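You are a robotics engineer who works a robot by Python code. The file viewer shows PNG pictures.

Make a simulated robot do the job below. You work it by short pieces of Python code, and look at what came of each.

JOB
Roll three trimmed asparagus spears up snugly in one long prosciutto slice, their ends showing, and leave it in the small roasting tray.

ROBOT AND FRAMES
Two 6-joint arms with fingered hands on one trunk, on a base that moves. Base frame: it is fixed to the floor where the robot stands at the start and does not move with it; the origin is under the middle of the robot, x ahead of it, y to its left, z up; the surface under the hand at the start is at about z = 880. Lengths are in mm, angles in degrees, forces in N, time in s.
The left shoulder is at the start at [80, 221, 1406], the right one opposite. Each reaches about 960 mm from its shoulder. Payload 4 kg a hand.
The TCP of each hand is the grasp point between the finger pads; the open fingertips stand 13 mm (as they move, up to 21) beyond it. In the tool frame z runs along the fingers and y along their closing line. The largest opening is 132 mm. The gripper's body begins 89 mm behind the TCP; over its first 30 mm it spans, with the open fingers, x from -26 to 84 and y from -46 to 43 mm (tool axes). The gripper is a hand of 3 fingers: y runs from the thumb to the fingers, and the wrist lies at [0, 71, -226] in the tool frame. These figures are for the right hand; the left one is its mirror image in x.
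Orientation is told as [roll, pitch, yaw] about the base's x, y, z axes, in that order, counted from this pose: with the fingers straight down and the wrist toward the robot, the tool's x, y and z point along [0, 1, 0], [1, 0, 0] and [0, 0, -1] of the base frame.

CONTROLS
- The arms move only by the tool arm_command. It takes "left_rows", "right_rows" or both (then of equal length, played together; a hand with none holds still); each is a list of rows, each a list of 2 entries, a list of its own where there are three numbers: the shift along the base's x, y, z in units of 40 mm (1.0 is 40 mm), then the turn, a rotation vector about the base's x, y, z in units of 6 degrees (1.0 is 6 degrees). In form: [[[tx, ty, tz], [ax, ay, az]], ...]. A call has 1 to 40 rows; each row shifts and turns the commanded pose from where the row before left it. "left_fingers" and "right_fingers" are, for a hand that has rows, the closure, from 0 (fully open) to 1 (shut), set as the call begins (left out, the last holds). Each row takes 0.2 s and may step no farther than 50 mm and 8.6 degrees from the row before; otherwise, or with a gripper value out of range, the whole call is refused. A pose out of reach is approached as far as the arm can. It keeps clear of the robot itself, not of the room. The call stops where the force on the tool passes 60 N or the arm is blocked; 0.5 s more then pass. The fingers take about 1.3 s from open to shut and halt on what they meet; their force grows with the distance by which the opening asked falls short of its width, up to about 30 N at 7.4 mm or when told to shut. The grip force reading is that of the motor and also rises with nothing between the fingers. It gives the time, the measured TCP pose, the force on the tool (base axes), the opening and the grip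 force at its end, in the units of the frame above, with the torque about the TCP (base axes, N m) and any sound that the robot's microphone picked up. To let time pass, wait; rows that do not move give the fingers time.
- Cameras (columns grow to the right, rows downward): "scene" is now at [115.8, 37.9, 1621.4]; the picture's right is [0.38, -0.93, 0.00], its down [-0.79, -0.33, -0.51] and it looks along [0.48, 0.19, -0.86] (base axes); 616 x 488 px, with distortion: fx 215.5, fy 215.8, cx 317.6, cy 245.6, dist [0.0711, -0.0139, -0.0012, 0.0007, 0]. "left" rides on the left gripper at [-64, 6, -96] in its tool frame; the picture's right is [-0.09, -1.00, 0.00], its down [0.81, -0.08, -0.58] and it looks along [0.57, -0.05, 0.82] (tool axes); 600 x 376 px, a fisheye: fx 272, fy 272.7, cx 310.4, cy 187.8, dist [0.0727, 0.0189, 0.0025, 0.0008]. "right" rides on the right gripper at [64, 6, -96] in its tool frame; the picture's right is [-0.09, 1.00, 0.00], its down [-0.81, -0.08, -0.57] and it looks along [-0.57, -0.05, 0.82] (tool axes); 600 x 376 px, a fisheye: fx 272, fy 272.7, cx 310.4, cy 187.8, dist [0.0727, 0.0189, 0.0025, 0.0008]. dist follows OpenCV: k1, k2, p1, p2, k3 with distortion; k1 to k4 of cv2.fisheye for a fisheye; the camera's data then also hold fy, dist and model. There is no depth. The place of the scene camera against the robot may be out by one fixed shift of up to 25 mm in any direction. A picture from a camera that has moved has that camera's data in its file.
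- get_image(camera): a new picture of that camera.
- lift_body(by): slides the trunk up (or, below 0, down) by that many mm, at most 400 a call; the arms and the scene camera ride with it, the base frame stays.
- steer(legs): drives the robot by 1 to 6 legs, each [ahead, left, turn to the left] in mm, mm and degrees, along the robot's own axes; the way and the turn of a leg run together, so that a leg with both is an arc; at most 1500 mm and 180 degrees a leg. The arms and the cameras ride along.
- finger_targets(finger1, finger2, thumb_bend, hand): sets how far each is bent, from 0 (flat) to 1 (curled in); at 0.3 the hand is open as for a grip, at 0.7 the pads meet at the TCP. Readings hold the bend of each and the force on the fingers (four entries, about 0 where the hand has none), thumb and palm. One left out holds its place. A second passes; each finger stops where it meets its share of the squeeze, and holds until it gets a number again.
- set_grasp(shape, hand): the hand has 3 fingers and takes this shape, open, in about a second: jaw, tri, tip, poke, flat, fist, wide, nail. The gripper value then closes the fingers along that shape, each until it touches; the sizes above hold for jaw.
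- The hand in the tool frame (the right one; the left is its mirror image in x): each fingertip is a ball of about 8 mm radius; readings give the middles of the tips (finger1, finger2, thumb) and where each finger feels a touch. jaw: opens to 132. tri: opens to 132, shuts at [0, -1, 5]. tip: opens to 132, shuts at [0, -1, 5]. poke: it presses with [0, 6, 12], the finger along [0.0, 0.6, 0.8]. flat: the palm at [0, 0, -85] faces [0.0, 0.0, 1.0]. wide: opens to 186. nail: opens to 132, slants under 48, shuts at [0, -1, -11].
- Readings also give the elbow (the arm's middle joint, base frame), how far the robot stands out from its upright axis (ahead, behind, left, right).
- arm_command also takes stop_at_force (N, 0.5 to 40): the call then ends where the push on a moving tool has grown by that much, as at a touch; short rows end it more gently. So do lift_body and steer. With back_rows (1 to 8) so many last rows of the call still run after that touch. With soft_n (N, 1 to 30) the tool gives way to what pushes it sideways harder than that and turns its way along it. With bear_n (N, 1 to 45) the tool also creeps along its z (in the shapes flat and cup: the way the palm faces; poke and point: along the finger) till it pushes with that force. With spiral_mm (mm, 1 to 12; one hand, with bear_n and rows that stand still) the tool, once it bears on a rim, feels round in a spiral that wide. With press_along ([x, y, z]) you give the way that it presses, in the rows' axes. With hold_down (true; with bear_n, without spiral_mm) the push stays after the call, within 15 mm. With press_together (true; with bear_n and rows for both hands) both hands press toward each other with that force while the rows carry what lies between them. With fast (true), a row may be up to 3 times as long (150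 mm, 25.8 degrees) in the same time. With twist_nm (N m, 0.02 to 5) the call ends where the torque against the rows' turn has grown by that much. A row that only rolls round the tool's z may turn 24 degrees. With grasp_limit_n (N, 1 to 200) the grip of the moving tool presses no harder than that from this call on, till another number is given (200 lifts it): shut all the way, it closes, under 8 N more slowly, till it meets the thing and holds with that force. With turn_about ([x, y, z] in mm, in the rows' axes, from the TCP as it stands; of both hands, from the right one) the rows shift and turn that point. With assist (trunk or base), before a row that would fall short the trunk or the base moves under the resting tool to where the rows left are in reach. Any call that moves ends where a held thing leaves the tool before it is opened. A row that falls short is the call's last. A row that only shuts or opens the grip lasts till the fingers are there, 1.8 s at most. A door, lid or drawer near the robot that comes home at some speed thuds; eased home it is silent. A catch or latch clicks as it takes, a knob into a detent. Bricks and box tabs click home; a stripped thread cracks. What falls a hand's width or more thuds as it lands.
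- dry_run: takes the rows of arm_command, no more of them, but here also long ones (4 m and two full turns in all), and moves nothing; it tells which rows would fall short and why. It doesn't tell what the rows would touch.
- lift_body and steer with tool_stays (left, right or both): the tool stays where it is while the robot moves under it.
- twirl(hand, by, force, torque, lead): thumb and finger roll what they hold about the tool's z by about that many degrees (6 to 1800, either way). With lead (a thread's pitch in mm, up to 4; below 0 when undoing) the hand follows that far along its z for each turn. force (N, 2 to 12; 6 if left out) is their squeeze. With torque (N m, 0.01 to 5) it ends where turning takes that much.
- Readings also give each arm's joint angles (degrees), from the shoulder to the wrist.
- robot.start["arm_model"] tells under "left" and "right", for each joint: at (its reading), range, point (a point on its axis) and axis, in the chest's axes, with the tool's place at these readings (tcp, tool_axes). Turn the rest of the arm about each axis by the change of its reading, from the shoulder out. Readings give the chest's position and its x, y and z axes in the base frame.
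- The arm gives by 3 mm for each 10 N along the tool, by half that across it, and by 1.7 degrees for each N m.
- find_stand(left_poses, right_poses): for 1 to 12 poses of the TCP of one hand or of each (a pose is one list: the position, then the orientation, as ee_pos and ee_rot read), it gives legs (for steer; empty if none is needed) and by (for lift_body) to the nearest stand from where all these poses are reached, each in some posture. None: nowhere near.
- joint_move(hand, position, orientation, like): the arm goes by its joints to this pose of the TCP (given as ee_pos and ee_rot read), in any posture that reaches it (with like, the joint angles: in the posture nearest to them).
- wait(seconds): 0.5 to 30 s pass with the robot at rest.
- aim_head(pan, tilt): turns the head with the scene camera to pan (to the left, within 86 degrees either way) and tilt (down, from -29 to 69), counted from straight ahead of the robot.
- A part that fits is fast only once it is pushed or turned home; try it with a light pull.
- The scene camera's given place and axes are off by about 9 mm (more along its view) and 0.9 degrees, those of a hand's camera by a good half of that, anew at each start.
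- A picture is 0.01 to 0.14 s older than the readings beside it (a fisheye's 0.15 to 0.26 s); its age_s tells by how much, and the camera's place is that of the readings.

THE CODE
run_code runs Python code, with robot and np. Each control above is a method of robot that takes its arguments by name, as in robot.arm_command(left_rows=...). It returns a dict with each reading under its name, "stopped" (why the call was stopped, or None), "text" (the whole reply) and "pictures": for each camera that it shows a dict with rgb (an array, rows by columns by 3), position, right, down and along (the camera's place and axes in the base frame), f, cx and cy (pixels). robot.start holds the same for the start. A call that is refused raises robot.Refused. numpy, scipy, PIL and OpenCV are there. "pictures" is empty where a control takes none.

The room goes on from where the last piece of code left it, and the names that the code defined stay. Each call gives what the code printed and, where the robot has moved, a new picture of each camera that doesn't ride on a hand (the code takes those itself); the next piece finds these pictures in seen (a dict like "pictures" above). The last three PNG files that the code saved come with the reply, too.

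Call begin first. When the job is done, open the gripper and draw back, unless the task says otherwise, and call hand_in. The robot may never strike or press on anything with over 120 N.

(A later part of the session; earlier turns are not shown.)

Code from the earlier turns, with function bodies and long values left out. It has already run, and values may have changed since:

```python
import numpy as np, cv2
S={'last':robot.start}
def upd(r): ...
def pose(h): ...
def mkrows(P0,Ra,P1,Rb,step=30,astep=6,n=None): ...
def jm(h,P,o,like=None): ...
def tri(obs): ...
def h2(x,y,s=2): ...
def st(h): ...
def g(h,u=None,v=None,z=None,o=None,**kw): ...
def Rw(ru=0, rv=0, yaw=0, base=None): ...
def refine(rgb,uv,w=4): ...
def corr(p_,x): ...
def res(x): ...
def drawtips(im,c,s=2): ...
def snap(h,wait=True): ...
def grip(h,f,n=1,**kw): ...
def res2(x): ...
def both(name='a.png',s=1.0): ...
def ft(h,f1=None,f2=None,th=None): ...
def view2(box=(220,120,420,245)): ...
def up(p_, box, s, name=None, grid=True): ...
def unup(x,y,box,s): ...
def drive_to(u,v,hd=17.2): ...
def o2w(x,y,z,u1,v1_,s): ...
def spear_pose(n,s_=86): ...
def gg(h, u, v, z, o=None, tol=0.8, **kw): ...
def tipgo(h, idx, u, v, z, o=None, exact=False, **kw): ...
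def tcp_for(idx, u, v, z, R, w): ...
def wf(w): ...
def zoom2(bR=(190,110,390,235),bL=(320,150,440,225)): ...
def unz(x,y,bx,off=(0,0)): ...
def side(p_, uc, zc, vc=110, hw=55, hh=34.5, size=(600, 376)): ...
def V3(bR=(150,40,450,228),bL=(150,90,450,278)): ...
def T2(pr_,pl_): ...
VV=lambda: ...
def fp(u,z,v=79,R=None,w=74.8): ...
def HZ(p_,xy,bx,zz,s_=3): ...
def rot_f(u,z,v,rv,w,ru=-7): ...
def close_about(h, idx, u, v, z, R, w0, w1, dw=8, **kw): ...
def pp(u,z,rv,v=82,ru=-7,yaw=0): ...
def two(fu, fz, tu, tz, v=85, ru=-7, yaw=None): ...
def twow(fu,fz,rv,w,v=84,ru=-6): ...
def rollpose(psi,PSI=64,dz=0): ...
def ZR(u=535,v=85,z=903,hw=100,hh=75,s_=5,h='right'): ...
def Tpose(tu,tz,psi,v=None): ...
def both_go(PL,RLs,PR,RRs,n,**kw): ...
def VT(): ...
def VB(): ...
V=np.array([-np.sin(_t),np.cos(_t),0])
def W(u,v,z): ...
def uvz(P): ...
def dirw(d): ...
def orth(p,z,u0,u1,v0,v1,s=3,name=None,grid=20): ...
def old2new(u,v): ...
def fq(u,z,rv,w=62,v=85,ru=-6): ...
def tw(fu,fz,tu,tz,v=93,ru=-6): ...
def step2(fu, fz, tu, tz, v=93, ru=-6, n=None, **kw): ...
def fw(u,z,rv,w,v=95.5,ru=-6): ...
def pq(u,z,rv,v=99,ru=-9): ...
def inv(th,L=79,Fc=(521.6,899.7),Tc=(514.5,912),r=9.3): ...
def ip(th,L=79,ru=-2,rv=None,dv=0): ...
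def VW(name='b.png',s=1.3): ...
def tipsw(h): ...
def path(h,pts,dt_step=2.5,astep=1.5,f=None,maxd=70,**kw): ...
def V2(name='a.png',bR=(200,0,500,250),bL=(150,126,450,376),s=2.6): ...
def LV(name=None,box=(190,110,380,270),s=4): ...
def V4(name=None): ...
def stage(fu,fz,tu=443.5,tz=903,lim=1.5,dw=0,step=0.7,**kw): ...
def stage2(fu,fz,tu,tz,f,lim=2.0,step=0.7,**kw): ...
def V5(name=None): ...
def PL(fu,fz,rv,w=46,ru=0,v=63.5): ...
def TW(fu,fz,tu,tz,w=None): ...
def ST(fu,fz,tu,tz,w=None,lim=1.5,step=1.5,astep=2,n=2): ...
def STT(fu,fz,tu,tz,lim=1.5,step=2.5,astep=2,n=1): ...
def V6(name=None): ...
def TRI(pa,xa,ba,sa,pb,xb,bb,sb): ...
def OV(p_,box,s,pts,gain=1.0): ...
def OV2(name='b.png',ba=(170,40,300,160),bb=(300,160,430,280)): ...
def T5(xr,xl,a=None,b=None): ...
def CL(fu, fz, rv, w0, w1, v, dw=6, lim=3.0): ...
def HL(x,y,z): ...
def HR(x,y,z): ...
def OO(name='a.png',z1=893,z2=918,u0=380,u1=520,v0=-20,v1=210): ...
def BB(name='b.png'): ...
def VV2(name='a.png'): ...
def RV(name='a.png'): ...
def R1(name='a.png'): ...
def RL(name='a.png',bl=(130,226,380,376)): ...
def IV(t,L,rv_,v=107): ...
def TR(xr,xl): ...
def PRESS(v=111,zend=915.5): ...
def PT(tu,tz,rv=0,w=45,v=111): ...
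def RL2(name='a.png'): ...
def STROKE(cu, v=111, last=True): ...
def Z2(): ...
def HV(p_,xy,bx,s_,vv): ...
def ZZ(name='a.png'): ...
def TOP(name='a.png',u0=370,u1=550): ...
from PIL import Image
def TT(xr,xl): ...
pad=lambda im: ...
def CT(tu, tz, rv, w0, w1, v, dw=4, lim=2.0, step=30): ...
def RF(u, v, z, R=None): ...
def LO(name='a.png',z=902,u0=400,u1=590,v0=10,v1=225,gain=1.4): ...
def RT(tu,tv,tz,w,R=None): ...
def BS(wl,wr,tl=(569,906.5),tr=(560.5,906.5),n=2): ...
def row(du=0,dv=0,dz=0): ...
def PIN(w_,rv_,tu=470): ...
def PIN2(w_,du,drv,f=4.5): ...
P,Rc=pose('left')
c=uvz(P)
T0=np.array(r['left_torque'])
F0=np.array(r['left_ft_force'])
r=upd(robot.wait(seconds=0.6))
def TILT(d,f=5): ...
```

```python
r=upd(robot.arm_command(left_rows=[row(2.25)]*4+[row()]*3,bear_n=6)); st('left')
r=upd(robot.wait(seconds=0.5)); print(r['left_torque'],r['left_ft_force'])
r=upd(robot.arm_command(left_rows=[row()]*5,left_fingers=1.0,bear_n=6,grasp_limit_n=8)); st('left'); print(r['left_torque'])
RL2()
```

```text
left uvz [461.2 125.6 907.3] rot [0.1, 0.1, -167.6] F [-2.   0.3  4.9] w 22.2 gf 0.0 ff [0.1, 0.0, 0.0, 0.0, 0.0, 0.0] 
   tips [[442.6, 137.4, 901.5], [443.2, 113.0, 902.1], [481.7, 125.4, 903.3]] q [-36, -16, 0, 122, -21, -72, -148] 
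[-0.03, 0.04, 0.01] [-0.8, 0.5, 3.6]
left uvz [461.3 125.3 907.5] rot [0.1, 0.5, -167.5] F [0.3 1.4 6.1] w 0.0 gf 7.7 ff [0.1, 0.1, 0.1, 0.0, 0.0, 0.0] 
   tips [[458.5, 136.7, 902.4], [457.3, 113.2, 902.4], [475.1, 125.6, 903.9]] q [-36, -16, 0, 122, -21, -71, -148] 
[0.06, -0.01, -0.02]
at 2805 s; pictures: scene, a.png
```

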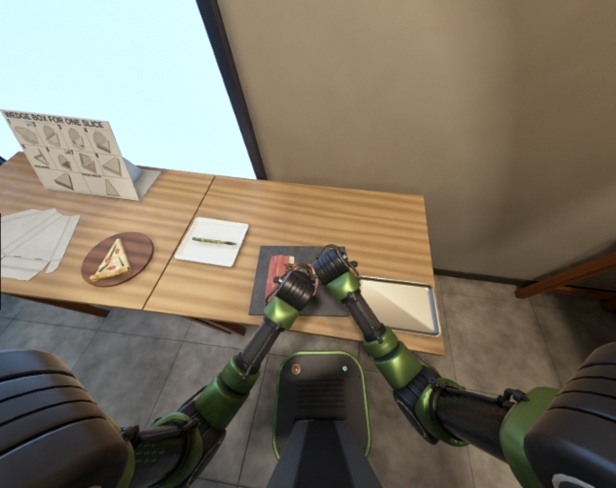

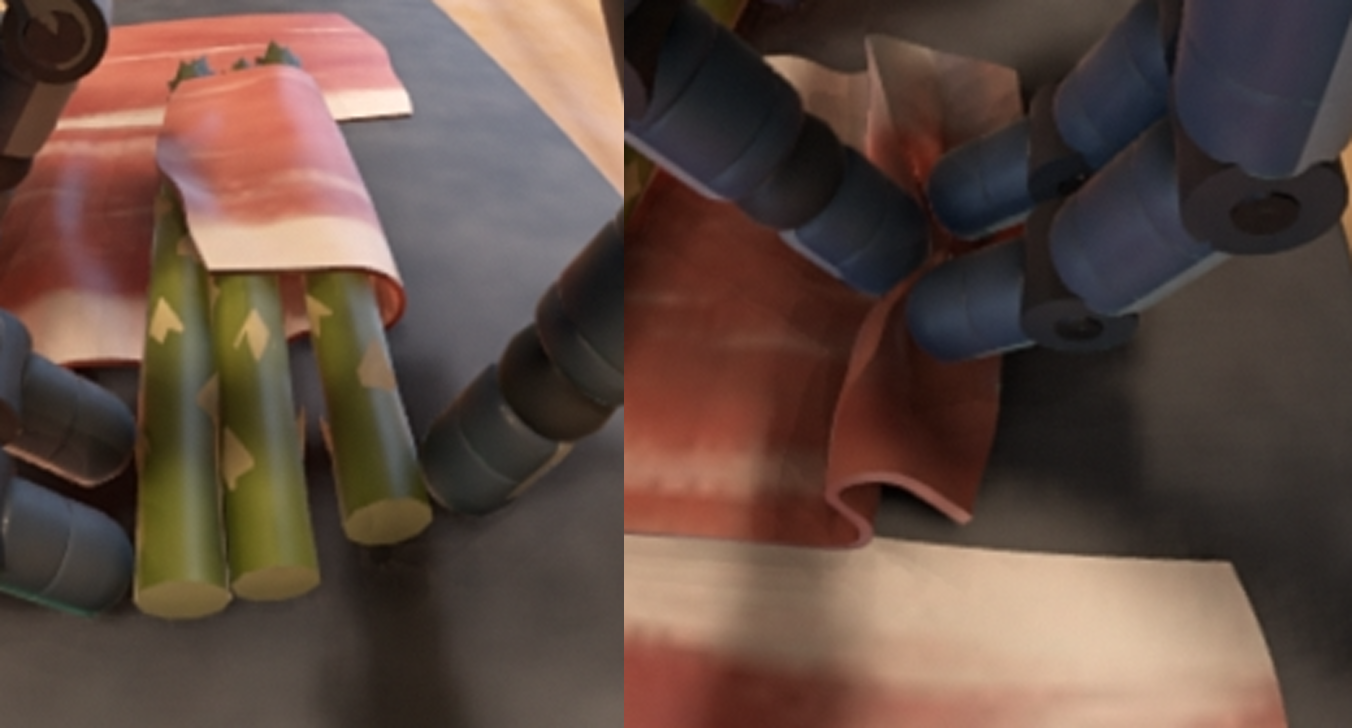

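```python
Rr3=Rw(7,-1.3,-1)
r=path('right',[RT(569.5,45,907,45)],dt_step=2,astep=2)
def minv(th,L=69.5,Rc_=(528.5,899.8)):
    t=np.radians(th); r_=8.2+2.2*np.clip((th-80)/70,0,1)
    arc=8.2*t+(0 if th<80 else 0.5*(r_-8.2)*np.radians(min(th,150)-80)+2.2*np.radians(max(th-150,0)))
    return np.array(Rc_)+r_*np.array([-np.sin(t),-np.cos(t)])+(L-arc)*np.array([-np.cos(t),np.sin(t)])
print([ (th,np.round(minv(th),1)) for th in (30,45,60,75,90,120,150,160)])
def PQ(u,z,rv=0,v=125.3,yaw=2,ru=0):
    # pinch point (between the balls)
    R=Rw(ru,rv,yaw); return (*uvz(W(u,v,z)-R@np.array([0,-5.5,4.3])),R)
print(np.round(uvz(pose('left')[0]+pose('left')[1]@np.array([0,-5.5,4.3])),1))
r=path('left',[PQ(468,912),PQ(472,924,yaw=1.5),PQ(479,936,yaw=1)],dt_step=2.5)
RL2()
```

```text
right uvz [539.6  46.8 910.4] rot [-7.0, 1.1, -170.6] F [-0.5  1.1  0.6] w 45.3 gf 0.0 ff [0.0, 0.0, 0.0, 0.0, 0.0, 0.0] 
   tips [[509.1, 35.7, 903.3], [509.2, 60.2, 906.4], [571.5, 47.4, 907.3]] q [-31, -7, 0, 114, -21, -71, -138] 
[(30, array([467.9, 925.3])), (45, array([478.1, 938.6])), (60, array([490.9, 948.5])), (75, array([505.4, 954.4])), (90, array([520. , 956.4])), (120, array([546.3, 949.5])), (150, array([563.7, 932.2])), (160, array([567.1, 924.9]))]
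[466.8 124.6 903.5]
left uvz [473.5 127.1 936.7] rot [-0.1, 0.0, -168.6] F [0.7 1.1 0.1] w 0.0 gf 8.2 ff [0.0, 0.0, 0.1, 0.0, 0.0, 0.0] 
   tips [[470.9, 139.0, 932.1], [471.0, 115.0, 931.9], [484.1, 127.3, 932.3]] q [-34, -13, 0, 125, -18, -76, -153]
at 2811 s; pictures: scene, a.png
```

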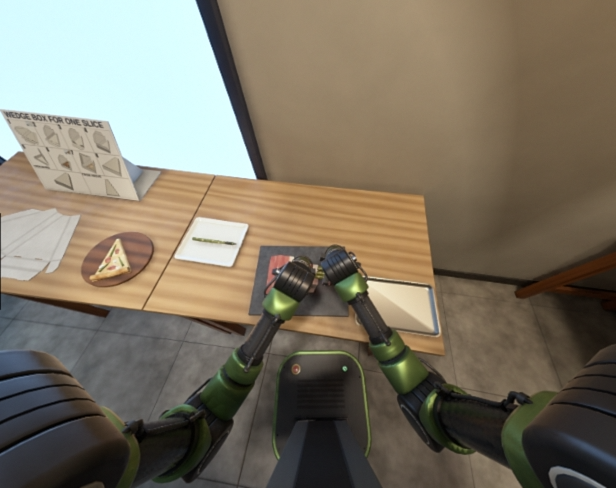

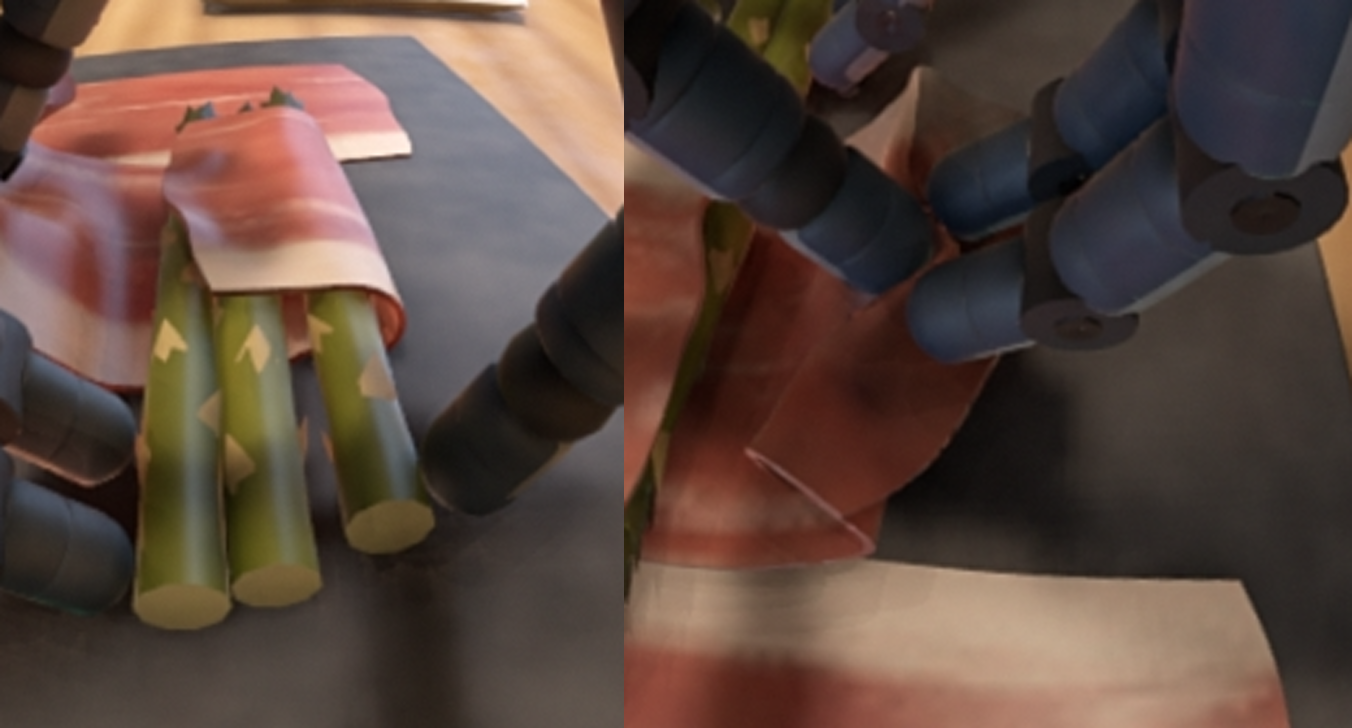

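```python
def PP():
    P,R=pose('left'); return np.round(uvz(P+R@np.array([0,-5.5,4.3])),1)
r=path('left',[PQ(480,941,yaw=1),PQ(490.5,949,yaw=0.5)],dt_step=2.0); print(PP())
def RZ(name='a.png'):
    a=snap('right'); b=snap('left',False); S['R'],S['L']=a,b
    Image.fromarray(np.hstack([OV(a,(150,0,370,220),3.3,[],1.15),OV(b,(180,130,400,350),3.3,[],1.7)])).save(name)
RZ()
```

```text
left uvz [485.7 123.9 952.5] rot [0.0, -0.2, -169.0] F [ 1.2 -0.8 -1.3] w 0.0 gf 7.7 ff [0.0, 0.1, 0.1, 0.0, 0.1, 0.0] 
   tips [[483.2, 135.8, 947.9], [483.1, 111.8, 947.7], [496.3, 124.0, 948.1]] q [-33, -10, 0, 125, -17, -79, -155] 
[491.2 124.  948.2]
at 2814 s; pictures: scene, a.png
```

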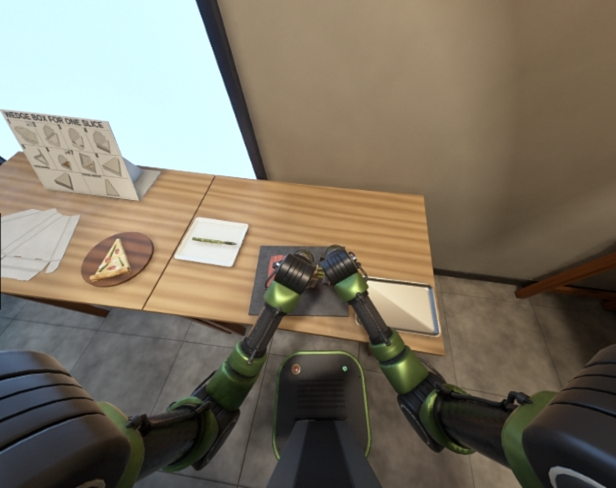

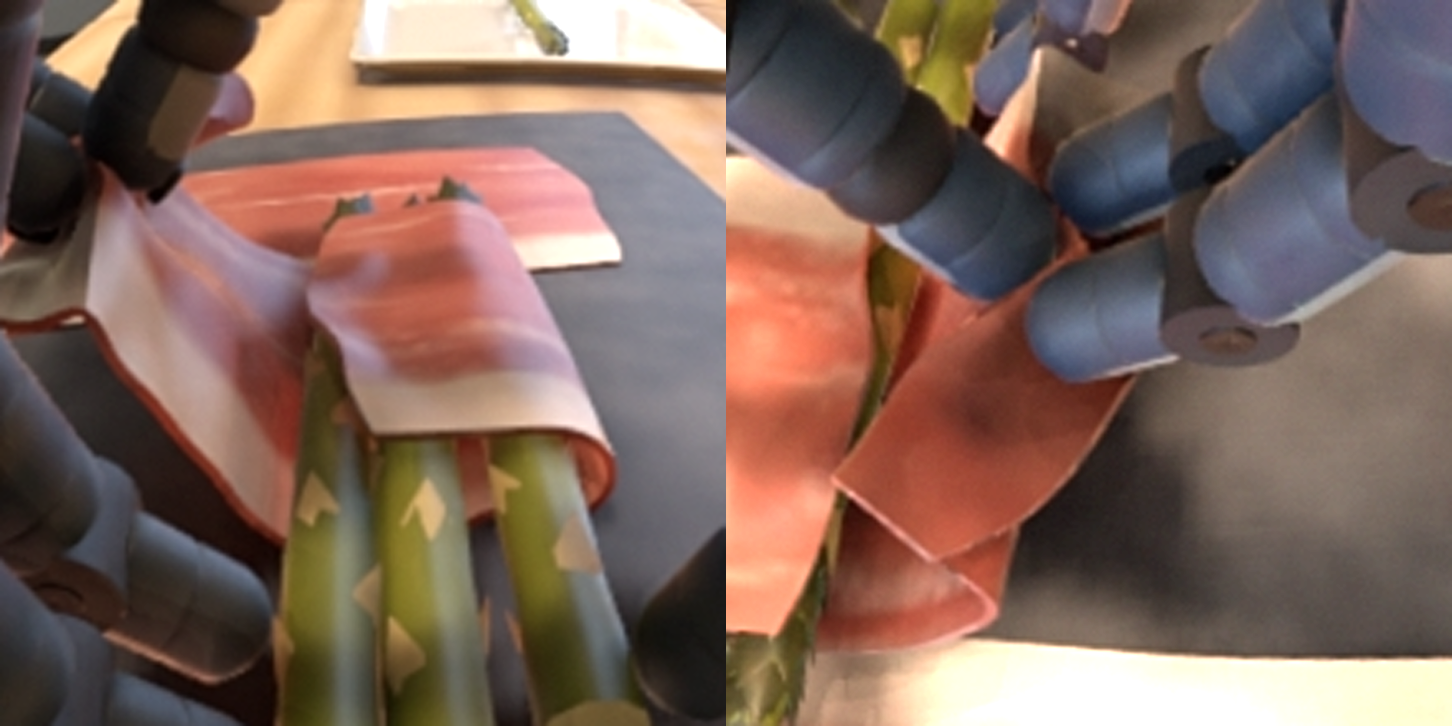

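```python
pts=[PQ(*minv(th,70.5),yaw=y_) for th,y_ in ((68,0),(76,0),(84,-0.5),(92,-1),(100,-1),(108,-1.5))]
r=path('left',pts,dt_step=2.5); print(PP(), 'reach' if 'out of reach' in r['text'] else '')
RZ()
```

```text
left uvz [531.5 125.3 960.6] rot [0.1, 0.0, -171.0] F [-0.7 -0.1 -0.6] w 0.0 gf 8.0 ff [0.0, 0.0, 0.1, 0.0, 0.0, 0.0] 
   tips [[529.4, 137.2, 956.0], [528.5, 113.3, 955.8], [542.1, 125.0, 956.2]] q [-30, -4, 0, 120, -14, -79, -161] 
[537.  125.1 956.3]
at 2820 s; pictures: scene, a.png
```

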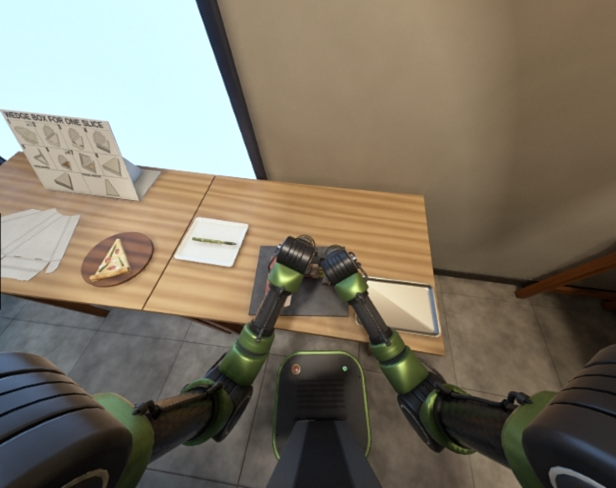

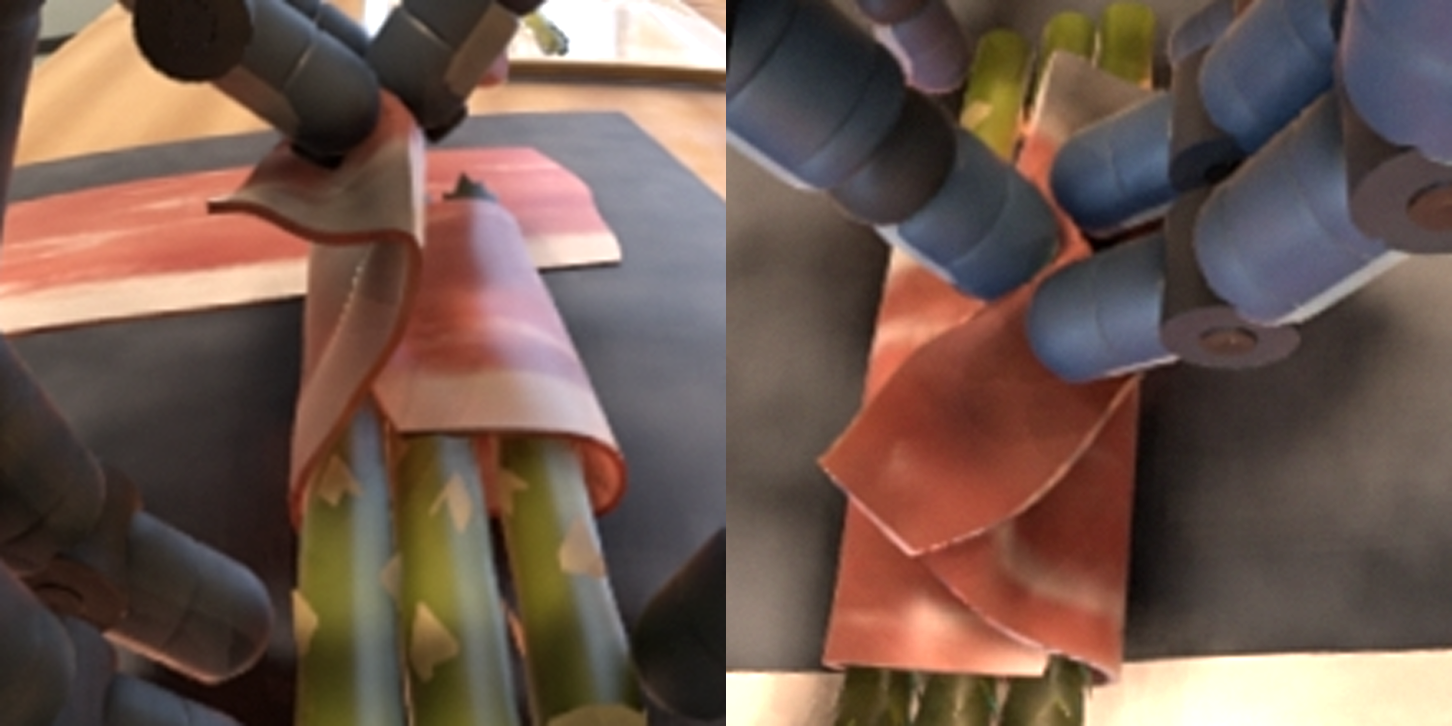

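```python
print([j['range'] for j in robot.start['arm_model']['right']['joints']] if 'joints' in robot.start['arm_model']['right'] else robot.start['arm_model']['right'])
def DR2(pl_,pr_,n=8):
    a0,Ra=pose('left'); b0,Rb_=pose('right')
    L=[];Rr_=[]
    for pl1,pr1 in zip(pl_,pr_):
        L+=mkrows(a0,Ra,W(*pl1[:3]),pl1[3],50,8,n); Rr_+=mkrows(b0,Rb_,W(*pr1[:3]),pr1[3],50,8,n)
        a0,Ra,b0,Rb_=W(*pl1[:3]),pl1[3],W(*pr1[:3]),pr1[3]
    d=robot.dry_run(left_rows=L,right_rows=Rr_); print(d['text'][:700]); print('--')
Ry=Rw(20,12,45)
def RTy(tu,tv,tz,w=60,R=None):
    R=Ry if R is None else R
    return (*tcp_for(2,tu,tv,tz,R,w),R)
c=uvz(pose('right')[0])
L70=PQ(*minv(72,70.5),rv=-20,yaw=-1); L70b=PQ(*minv(72,80.5,(542,899.8)),rv=-20,yaw=-1); L110=PQ(*minv(112,80.5,(542,899.8)),rv=-35,yaw=-1)
print(np.round(L70[:3],1),np.round(L70b[:3],1),np.round(L110[:3],1),np.round(RTy(581,118,909)[:3],1))
DR2([L70,L70,L70b,L110],[(c[0]+5,c[1],c[2]+25,Rr3),RTy(590,112,925),RTy(581,118,909),RTy(581,118,909)])
```

```text
{'at': [-29.57, 68.97, 0.0, 11.6, 20.54, -115.12, 32.5], 'range': [[-107.0, 107.0], [-66.0, 124.0], [0.0, 0.0], [2.0, 147.0], [-164.0, 164.0], [-115.0, 115.0], [-172.0, 172.0]], 'point': [[75.6, -225.1, 103.3], [75.9, -224.9, -0.3], [167.3, -172.9, -40.2], [392.5, -45.1, -98.0], [481.1, 5.2, -152.9], [680.8, 118.6, -190.1], [636.0, 118.8, -243.9]], 'axis': [[0.0029, 0.0029, -1.0], [0.4935, -0.8698, -0.001], [0.0, 0.0, 0.0], [0.4935, -0.8698, -0.001], [0.8585, 0.4873, -0.1598], [0.4131, -0.8418, -0.3473], [-0.6395, 0.0033, -0.7688]], 'slides': [False, False, False, False, False, False, False], 'tcp': [611.0, 119.6, -416.0], 'tool_axes': [[-0.0001, 1.0, 0.0045], [1.0, 0.0001, 0.0042], [0.0042, 0.0045, -1.0]]}
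[495.5 125.4 956.7] [505.9 125.4 966.2] [550.5 125.4 963.1] [556.   91.2 920.4]
right hand would fall short: row 14, 15, 16 (row 14: joint 6 at its end (1 is at the shoulder); short by 4.0 mm and 5.0 degrees; another posture of the arm reaches the last pose; with assist the robot looks for a place from which the rows are in reach)
left fingertips at the last pose, as now bent (base frame): [[491.0, 301.0, 956.0], [495.0, 277.0, 956.0], [504.0, 291.0, 965.0]]
right fingertips at the last pose, as now bent (base frame): [[492.0, 223.0, 919.0], [475.0, 237.0, 927.0], [519.0, 281.0, 911.0]]
--
at 2820 s; pictures: scene
```

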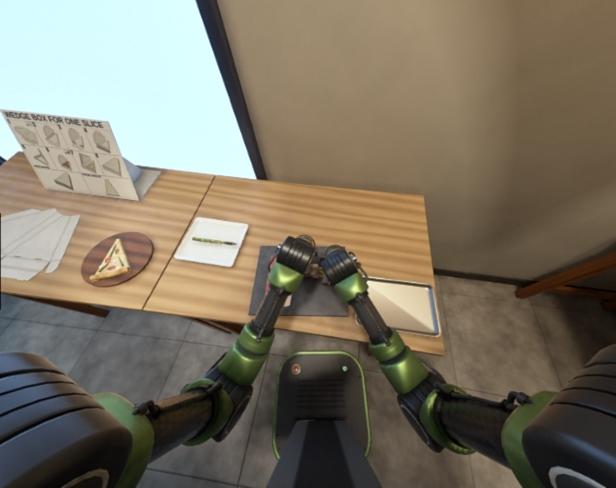

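```python
for Ry in (Rw(22,8,28),Rw(25,8,33),Rw(28,10,38)):
    p=RTy(581,114,909,84); print(np.round(p[:3],1))
    P_=W(*p[:3]); print([np.round(uvz(P_+Ry@np.array(t)),1) for t in ([12,50.2,5],[-12,50.2,5],[0,-50.2,3.8])])
    DR2([L70,L70,L70b,L110],[(c[0]+5,c[1],c[2]+25,Rr3),RTy(590,108,925,84),p,p])
```

```text
[538.2  89.6 919.5]
[array([497.5,  57.5, 917.4]), array([488.2,  77.8, 926.3]), array([581., 114., 909.])]
every row is in reach
left fingertips at the last pose, as now bent (base frame): [[491.0, 301.0, 956.0], [495.0, 277.0, 956.0], [504.0, 291.0, 965.0]]
right fingertips at the last pose, as now bent (base frame): [[467.0, 223.0, 914.0], [454.0, 241.0, 923.0], [509.0, 270.0, 911.0]]
--
[540.6  85.8 919.4]
[array([502.5,  50.7, 916.9]), array([491.9,  69.7, 926.9]), array([581., 114., 909.])]
right hand would fall short: row 16 (row 16: joint 6 at its end (1 is at the shoulder); short by 3.0 mm and 5.0 degrees; another posture of the arm reaches the last pose; with assist the robot looks for a place from which the rows are in reach)
left fingertips at the last pose, as now bent (base frame): [[491.0, 301.0, 956.0], [495.0, 277.0, 956.0], [504.0, 291.0, 965.0]]
right fingertips at the last pose, as now bent (base frame): [[472.0, 218.0, 914.0], [458.0, 235.0, 924.0], [511.0, 269.0, 911.0]]
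--
[543.6  82.5 921. ]
[array([508.3,  44.5, 919.8]), array([496.8,  62.4, 930.9]), array([581., 114., 909.])]
right hand would fall short: row 15, 16 (row 15: joint 6 at its end (1 is at the shoulder); short by 3.0 mm and 5.0 degrees; another posture of the arm reaches the last pose; with assist the robot looks for a place from which the rows are in reach)
left fingertips at the last pose, as now bent (base frame): [[491.0, 301.0, 956.0], [495.0, 277.0, 956.0], [504.0, 291.0, 965.0]]
right fingertips at the last pose, as now bent (base frame): [[477.0, 215.0, 916.0], [462.0, 230.0, 927.0], [511.0, 269.0, 912.0]]
--
at 2820 s; pictures: scene
```

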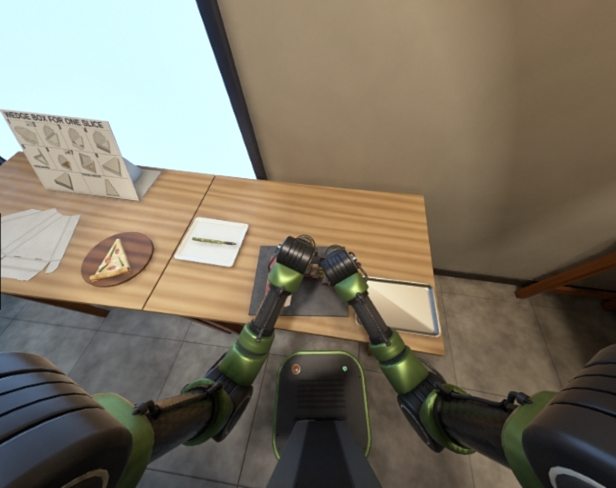

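```python
Ry=Rw(25,8,30)
pts=[PQ(*minv(th,70),rv=rv_,yaw=-1) for th,rv_ in ((96,-7),(84,-14),(74,-20))]
r=path('left',pts,dt_step=3,astep=2); print(PP())
c=uvz(pose('right')[0])
grip('right',wf(56),n=1)
r=path('right',[(c[0],c[1],c[2]+22,Rr3)],dt_step=5)
r=path('right',[(548,58,938,Rw(16,3,12))],dt_step=6,astep=3,f=wf(84))
r=path('right',[RTy(592,108,925,84),RTy(588,114,910,84)],dt_step=5,astep=3); print('reach' if 'out of reach' in r['text'] else '')
a=snap('right'); b=snap('left',False); S['R'],S['L']=a,b
Image.fromarray(np.vstack([up(a,(0,0,600,376),1.9),up(b,(0,0,600,376),1.9)])).save('a.png')
```

```text
left uvz [497.5 126.1 956.3] rot [0.0, 20.0, -170.6] F [-0.6 -0.5 -0.5] w 0.0 gf 7.7 ff [0.0, 0.0, 0.0, 0.1, 0.0, 0.0] 
   tips [[497.0, 138.0, 951.2], [496.4, 114.0, 950.9], [509.0, 125.9, 955.8]] q [-39, -21, 0, 128, -33, -56, -143] 
[504.1 126.  954.1]
right uvz [537.9  46.7 932.2] rot [-7.1, 1.5, -170.6] F [-0.5 -0.1  0.1] w 55.1 gf 0.0 ff [0.1, 0.1, 0.0, 0.0, 0.0, 0.1] 
   tips [[503.1, 36.0, 924.7], [502.0, 60.2, 928.1], [575.8, 46.9, 928.6]] q [-31, -7, 0, 118, -21, -74, -140] 
right uvz [549.3  57.9 938. ] rot [-16.0, -2.8, -157.5] F [ 0.1  0.3 -0.1] w 84.9 gf 0.0 ff [0.0, 0.0, 0.1, 0.0, 0.0, 0.0] 
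   tips [[502.4, 37.8, 931.7], [497.7, 60.0, 938.7], [599.2, 70.3, 931.7]] q [-22, -4, 0, 116, 2, -72, -157] 
right uvz [545.2  86.5 921.8] rot [-24.3, -8.1, -141.1] F [0.4 0.5 0.2] w 84.9 gf 0.0 ff [0.0, 0.0, 0.1, 0.0, 0.1, 0.0] 
   tips [[504.7, 54.8, 918.8], [495.4, 74.2, 929.0], [588.6, 112.5, 911.1]] q [-19, 2, 0, 105, 21, -74, -172]
at 2830 s; pictures: scene, a.png
```

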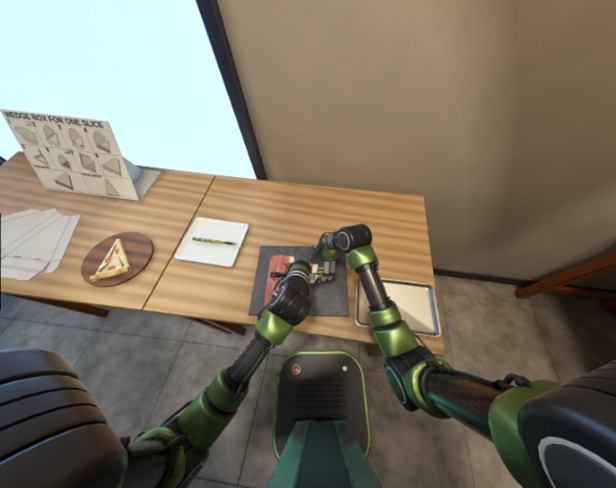

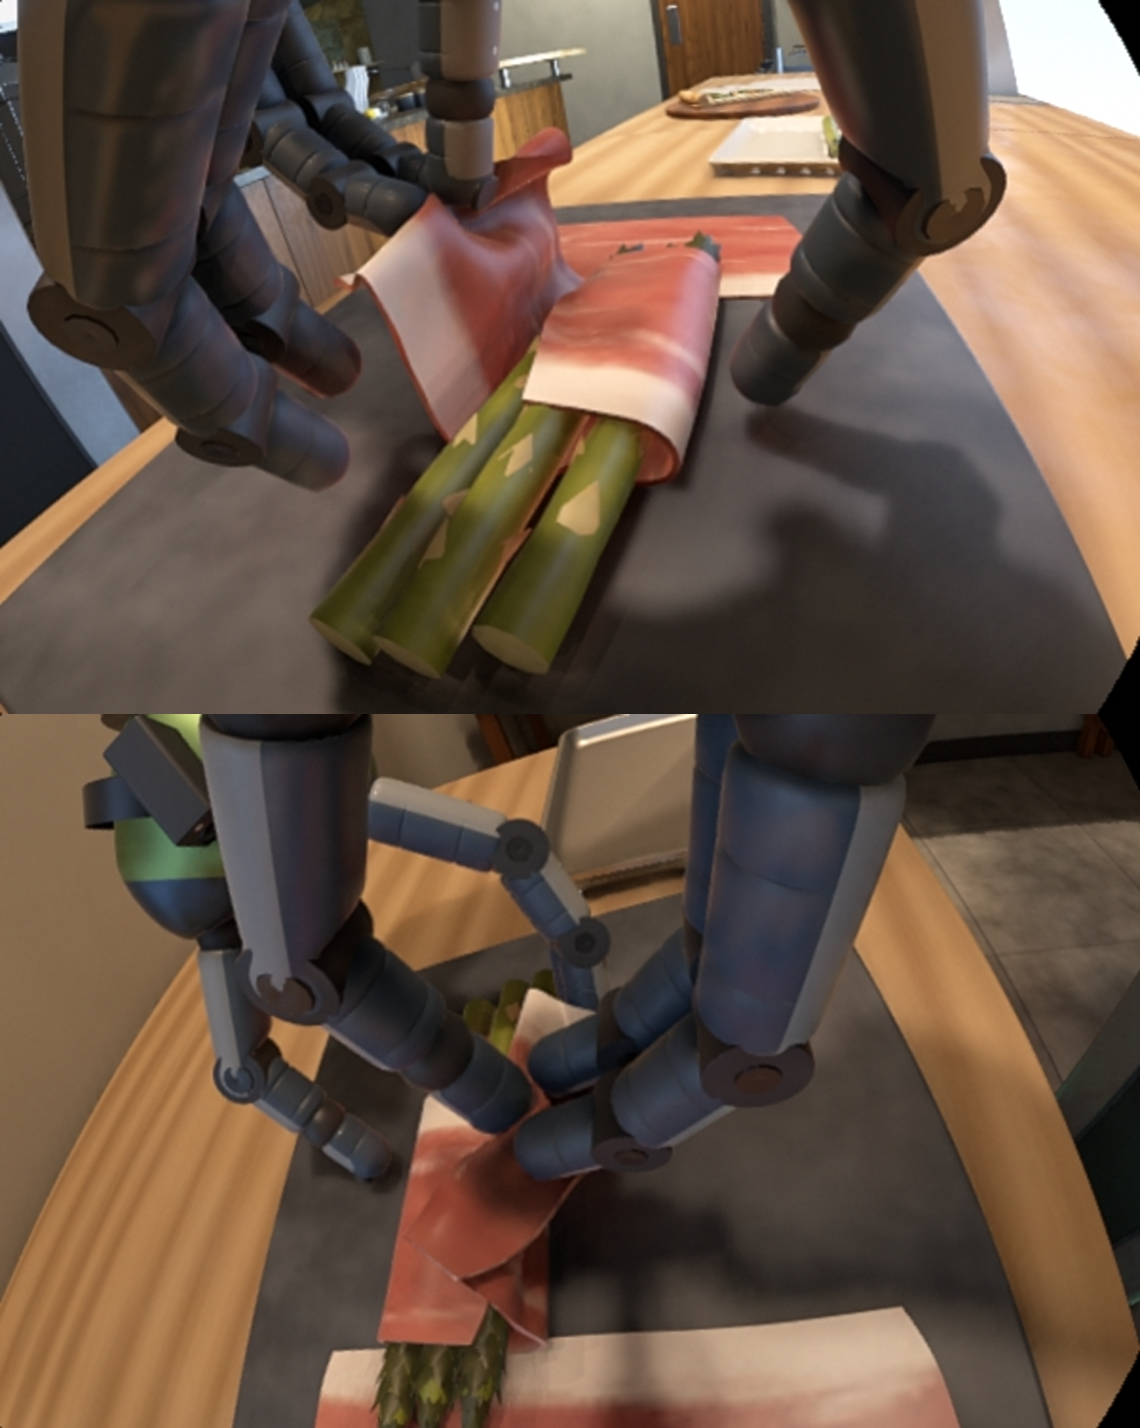

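```python
a,b=S['R'],S['L']; bx=(0,0,600,376)
print('butts',[HZ(a,xy,bx,898.5,1.9) for xy in ((341,641),(410,655),(510,647))])
print('fold front butt edge',HZ(a,(680,455),bx,900,1.9),'corner',HZ(a,(524,398),bx,908.5,1.9))
i1=np.clip(np.array(orth(b,902,490,600,60,225,s=5))*1.5,0,255).astype(np.uint8); i2=np.array(orth(a,902,490,600,10,175,s=5))
Image.fromarray(np.hstack([i1,i2])).save('a.png'); print(uvz(a['position']),uvz(b['position']))
```

```text
butts [array([526. ,  28.2, 898.5]), array([540.4,  31.2, 898.5]), array([556.4,  38.9, 898.5])]
fold front butt edge [573.8  88.2 900. ] corner [536.7  91.6 908.5]
[592.38197426   8.86266778 978.0117374 ] [ 457.92628945  192.33331694 1046.49705528]
at 2830 s; pictures: a.png
```

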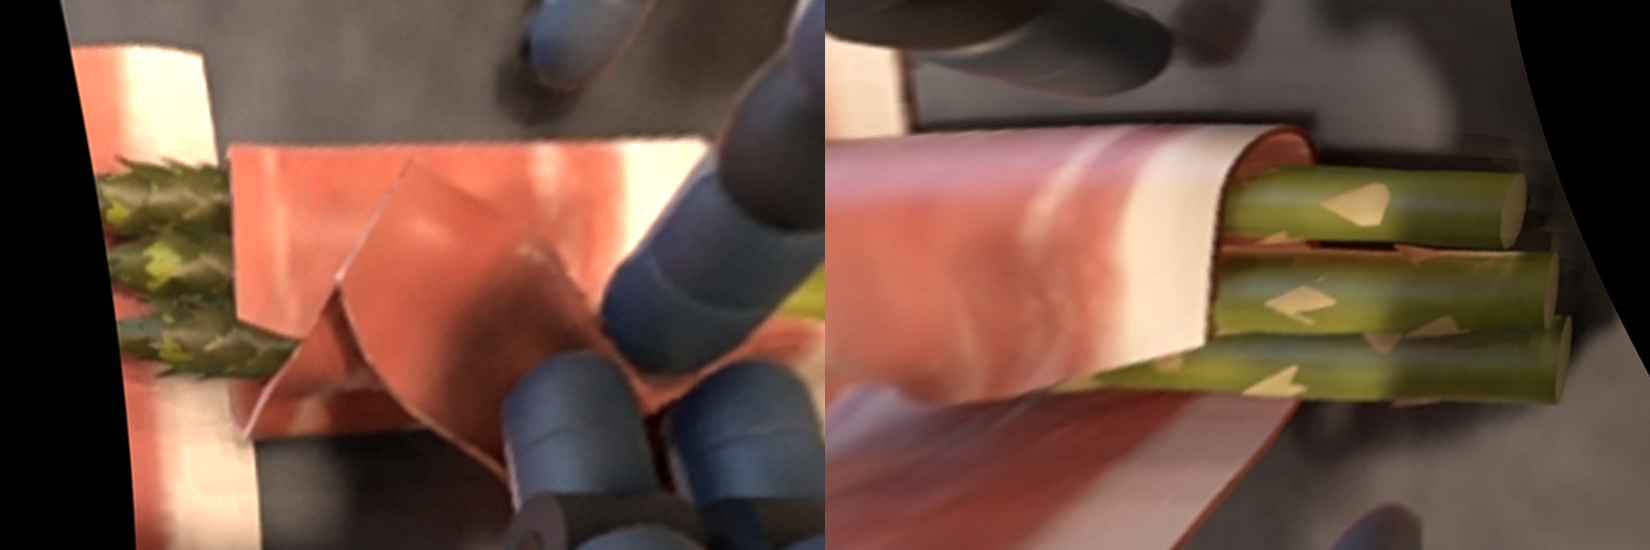

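```python
Ry=Rw(24,8,28)
r=path('right',[RTy(585,104,906,84)],dt_step=3)
r=path('left',[PQ(*minv(78,75.5,(534,899.8)),rv=-20,yaw=-1)],dt_step=1.5); print(PP())
r=path('right',[RTy(579.5,104,908,84),RTy(576,104,911.5,84)],dt_step=1.5)
def FV(name='a.png'):
    a=snap('right'); b=snap('left',False); S['R'],S['L']=a,b
    Image.fromarray(np.hstack([OV(a,(170,60,430,300),3,[],1.1),OV(b,(150,160,366,376),3.3334,[],1.6)[:720]])).save(name)
FV()
```

```text
right uvz [541.2  81.5 915.3] rot [-23.8, -8.0, -141.6] F [ 0.5  0.1 -0.2] w 84.9 gf 0.2 ff [0.1, 0.0, 0.0, 0.1, 0.1, 0.0] 
   tips [[500.5, 50.1, 912.3], [491.3, 69.7, 922.3], [584.9, 107.1, 904.6]] q [-19, 1, 0, 106, 20, -74, -172] 
left uvz [505.1 125.  962.5] rot [0.0, 20.0, -170.6] F [-0.2 -0.2  1.2] w 0.0 gf 8.2 ff [0.0, 0.0, 0.0, 0.1, 0.1, 0.0] 
   tips [[504.7, 136.9, 957.4], [504.0, 112.9, 957.1], [516.6, 124.8, 962.0]] q [-38, -20, 0, 128, -32, -56, -145] 
[511.8 124.9 960.3]
right uvz [535.1  77.  922.9] rot [-24.1, -7.8, -141.1] F [0.3 0.4 0. ] w 84.9 gf 0.0 ff [0.1, 0.1, 0.0, 0.0, 0.0, 0.0] 
   tips [[494.7, 45.4, 919.6], [485.3, 64.8, 929.8], [578.6, 103.1, 912.4]] q [-18, 0, 0, 108, 21, -75, -173]
at 2836 s; pictures: scene, a.png
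```

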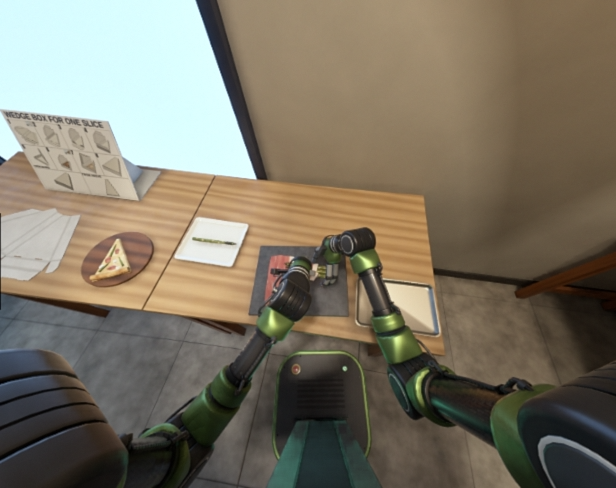

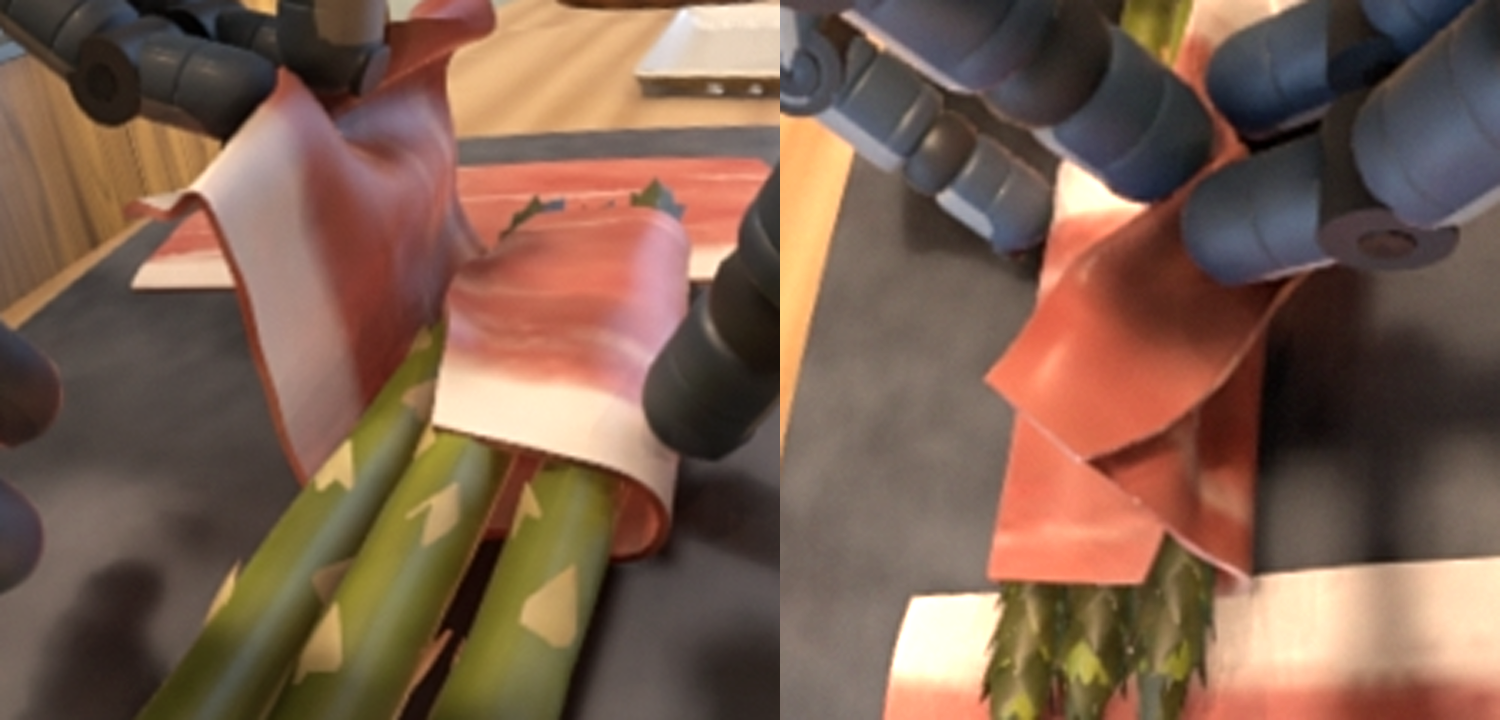

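```python
Ry=Rw(24,8,25)
r=path('right',[RTy(575.5,104,911.5,84),RTy(572,104,912.5,84)],dt_step=1.5,astep=1.5)
FV()
```

```text
right uvz [526.5  82.2 923. ] rot [-24.2, -8.1, -144.7] F [1.  0.2 0.1] w 82.2 gf 0.1 ff [0.0, 0.0, 0.0, 0.0, 0.1, 0.0] 
   tips [[484.1, 53.1, 920.0], [476.1, 73.1, 930.2], [571.4, 104.0, 913.0]] q [-20, -2, 0, 109, 18, -74, -168]
at 2839 s; pictures: scene, a.png
```

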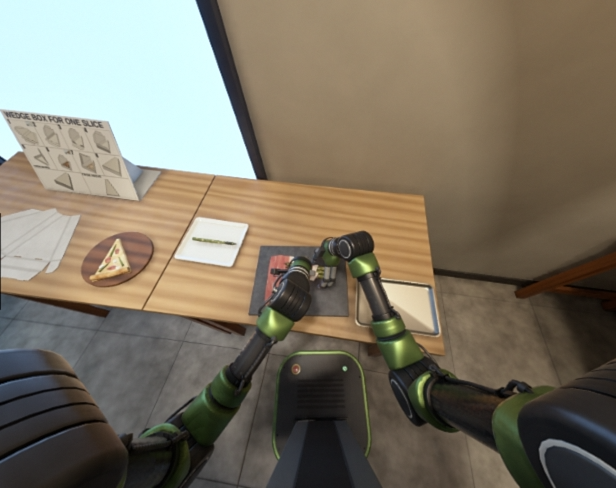

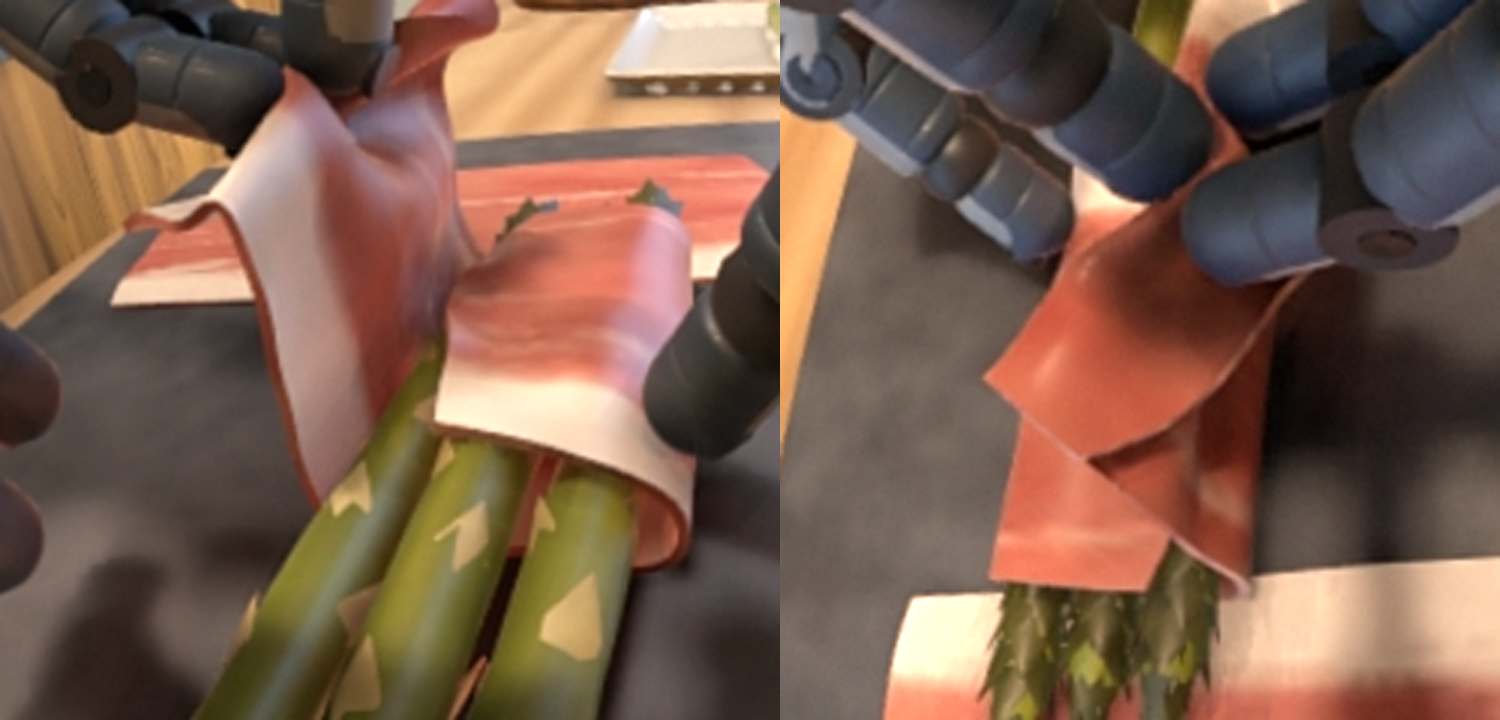

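```python
def O2(name='a.png',z=901,fresh=False):
    if fresh:
        S['R']=snap('right'); S['L']=snap('left',False)
    a,b=S['R'],S['L']
    i1=np.clip(np.array(orth(b,z,490,600,60,225,s=5))*1.5,0,255).astype(np.uint8); i2=np.array(orth(a,z,490,600,10,175,s=5))
    im=np.hstack([i1,i2]).copy()
    for u in range(500,600,10):
        y=int((600-u)*5); cv2.line(im,(0,y),(14,y),(255,255,0),1); cv2.putText(im,str(u),(16,y+4),0,0.4,(255,255,0),1); cv2.line(im,(1636,y),(1650,y),(255,255,0),1)
    Image.fromarray(im).save(name)
O2(); print(uvz(S['R']['position']))
```

```text
[568.96965606   2.22205283 980.21926457]
at 2839 s; pictures: a.png
```

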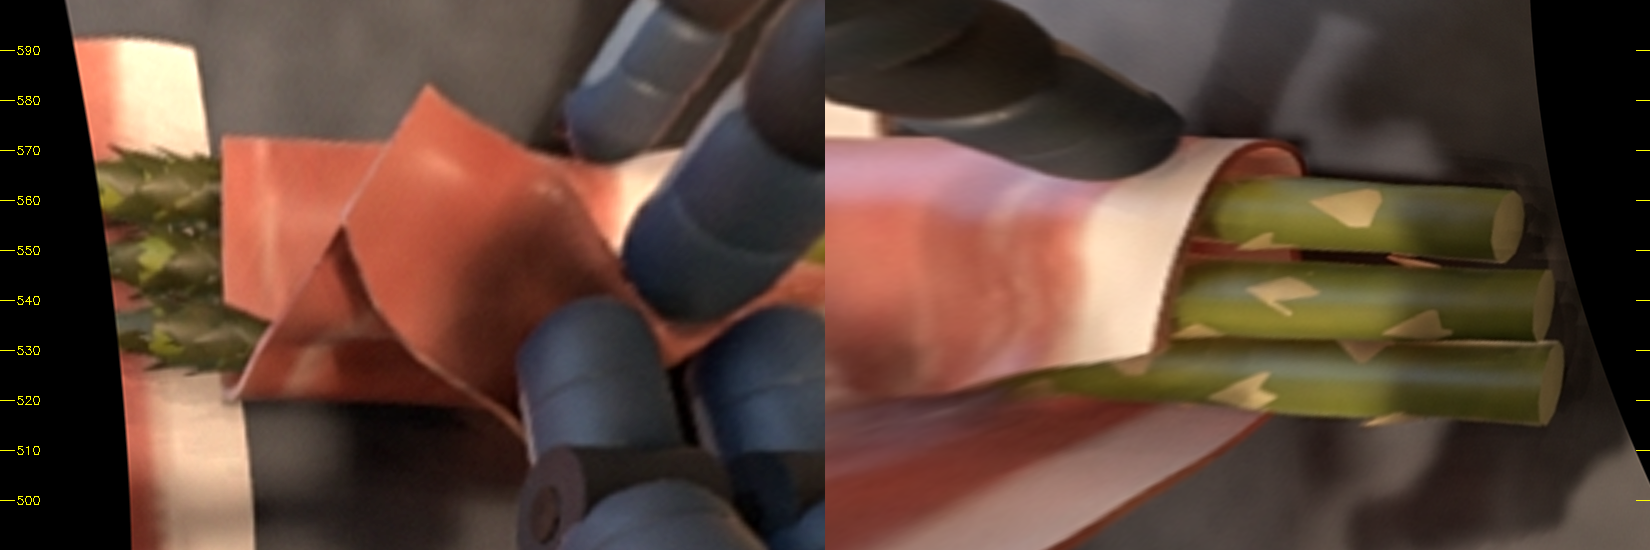

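```python
Rc2=Rw(8,0,18)
p=RTy(579.5,97,907,63,Rc2); print(np.round(p[:3],1),[np.round(uvz(W(*p[:3])+Rc2@np.array(t)),1) for t in ([12,39.7,5],[-12,39.7,5])])
cl=uvz(pose('left')[0]); Lnow=(*cl,pose('left')[1])
DR2([Lnow,PQ(*minv(78,79.5,(534.5,899.8)),rv=-20,yaw=1),PQ(*minv(112,79.5,(534.5,899.8)),rv=-35,yaw=1)],[p,RTy(579,97,907,49,Rc2),RTy(579,97,907,49,Rc2)])
```

```text
[541.9  84.2 910.8] [array([507.6,  61.3, 904.1]), array([500.3,  83.9, 907.5])]
every row is in reach
left fingertips at the last pose, as now bent (base frame): [[484.0, 299.0, 956.0], [489.0, 275.0, 956.0], [497.0, 289.0, 965.0]]
right fingertips at the last pose, as now bent (base frame): [[458.0, 216.0, 903.0], [447.0, 237.0, 907.0], [541.0, 275.0, 906.0]]
--
at 2839 s; pictures: scene
```

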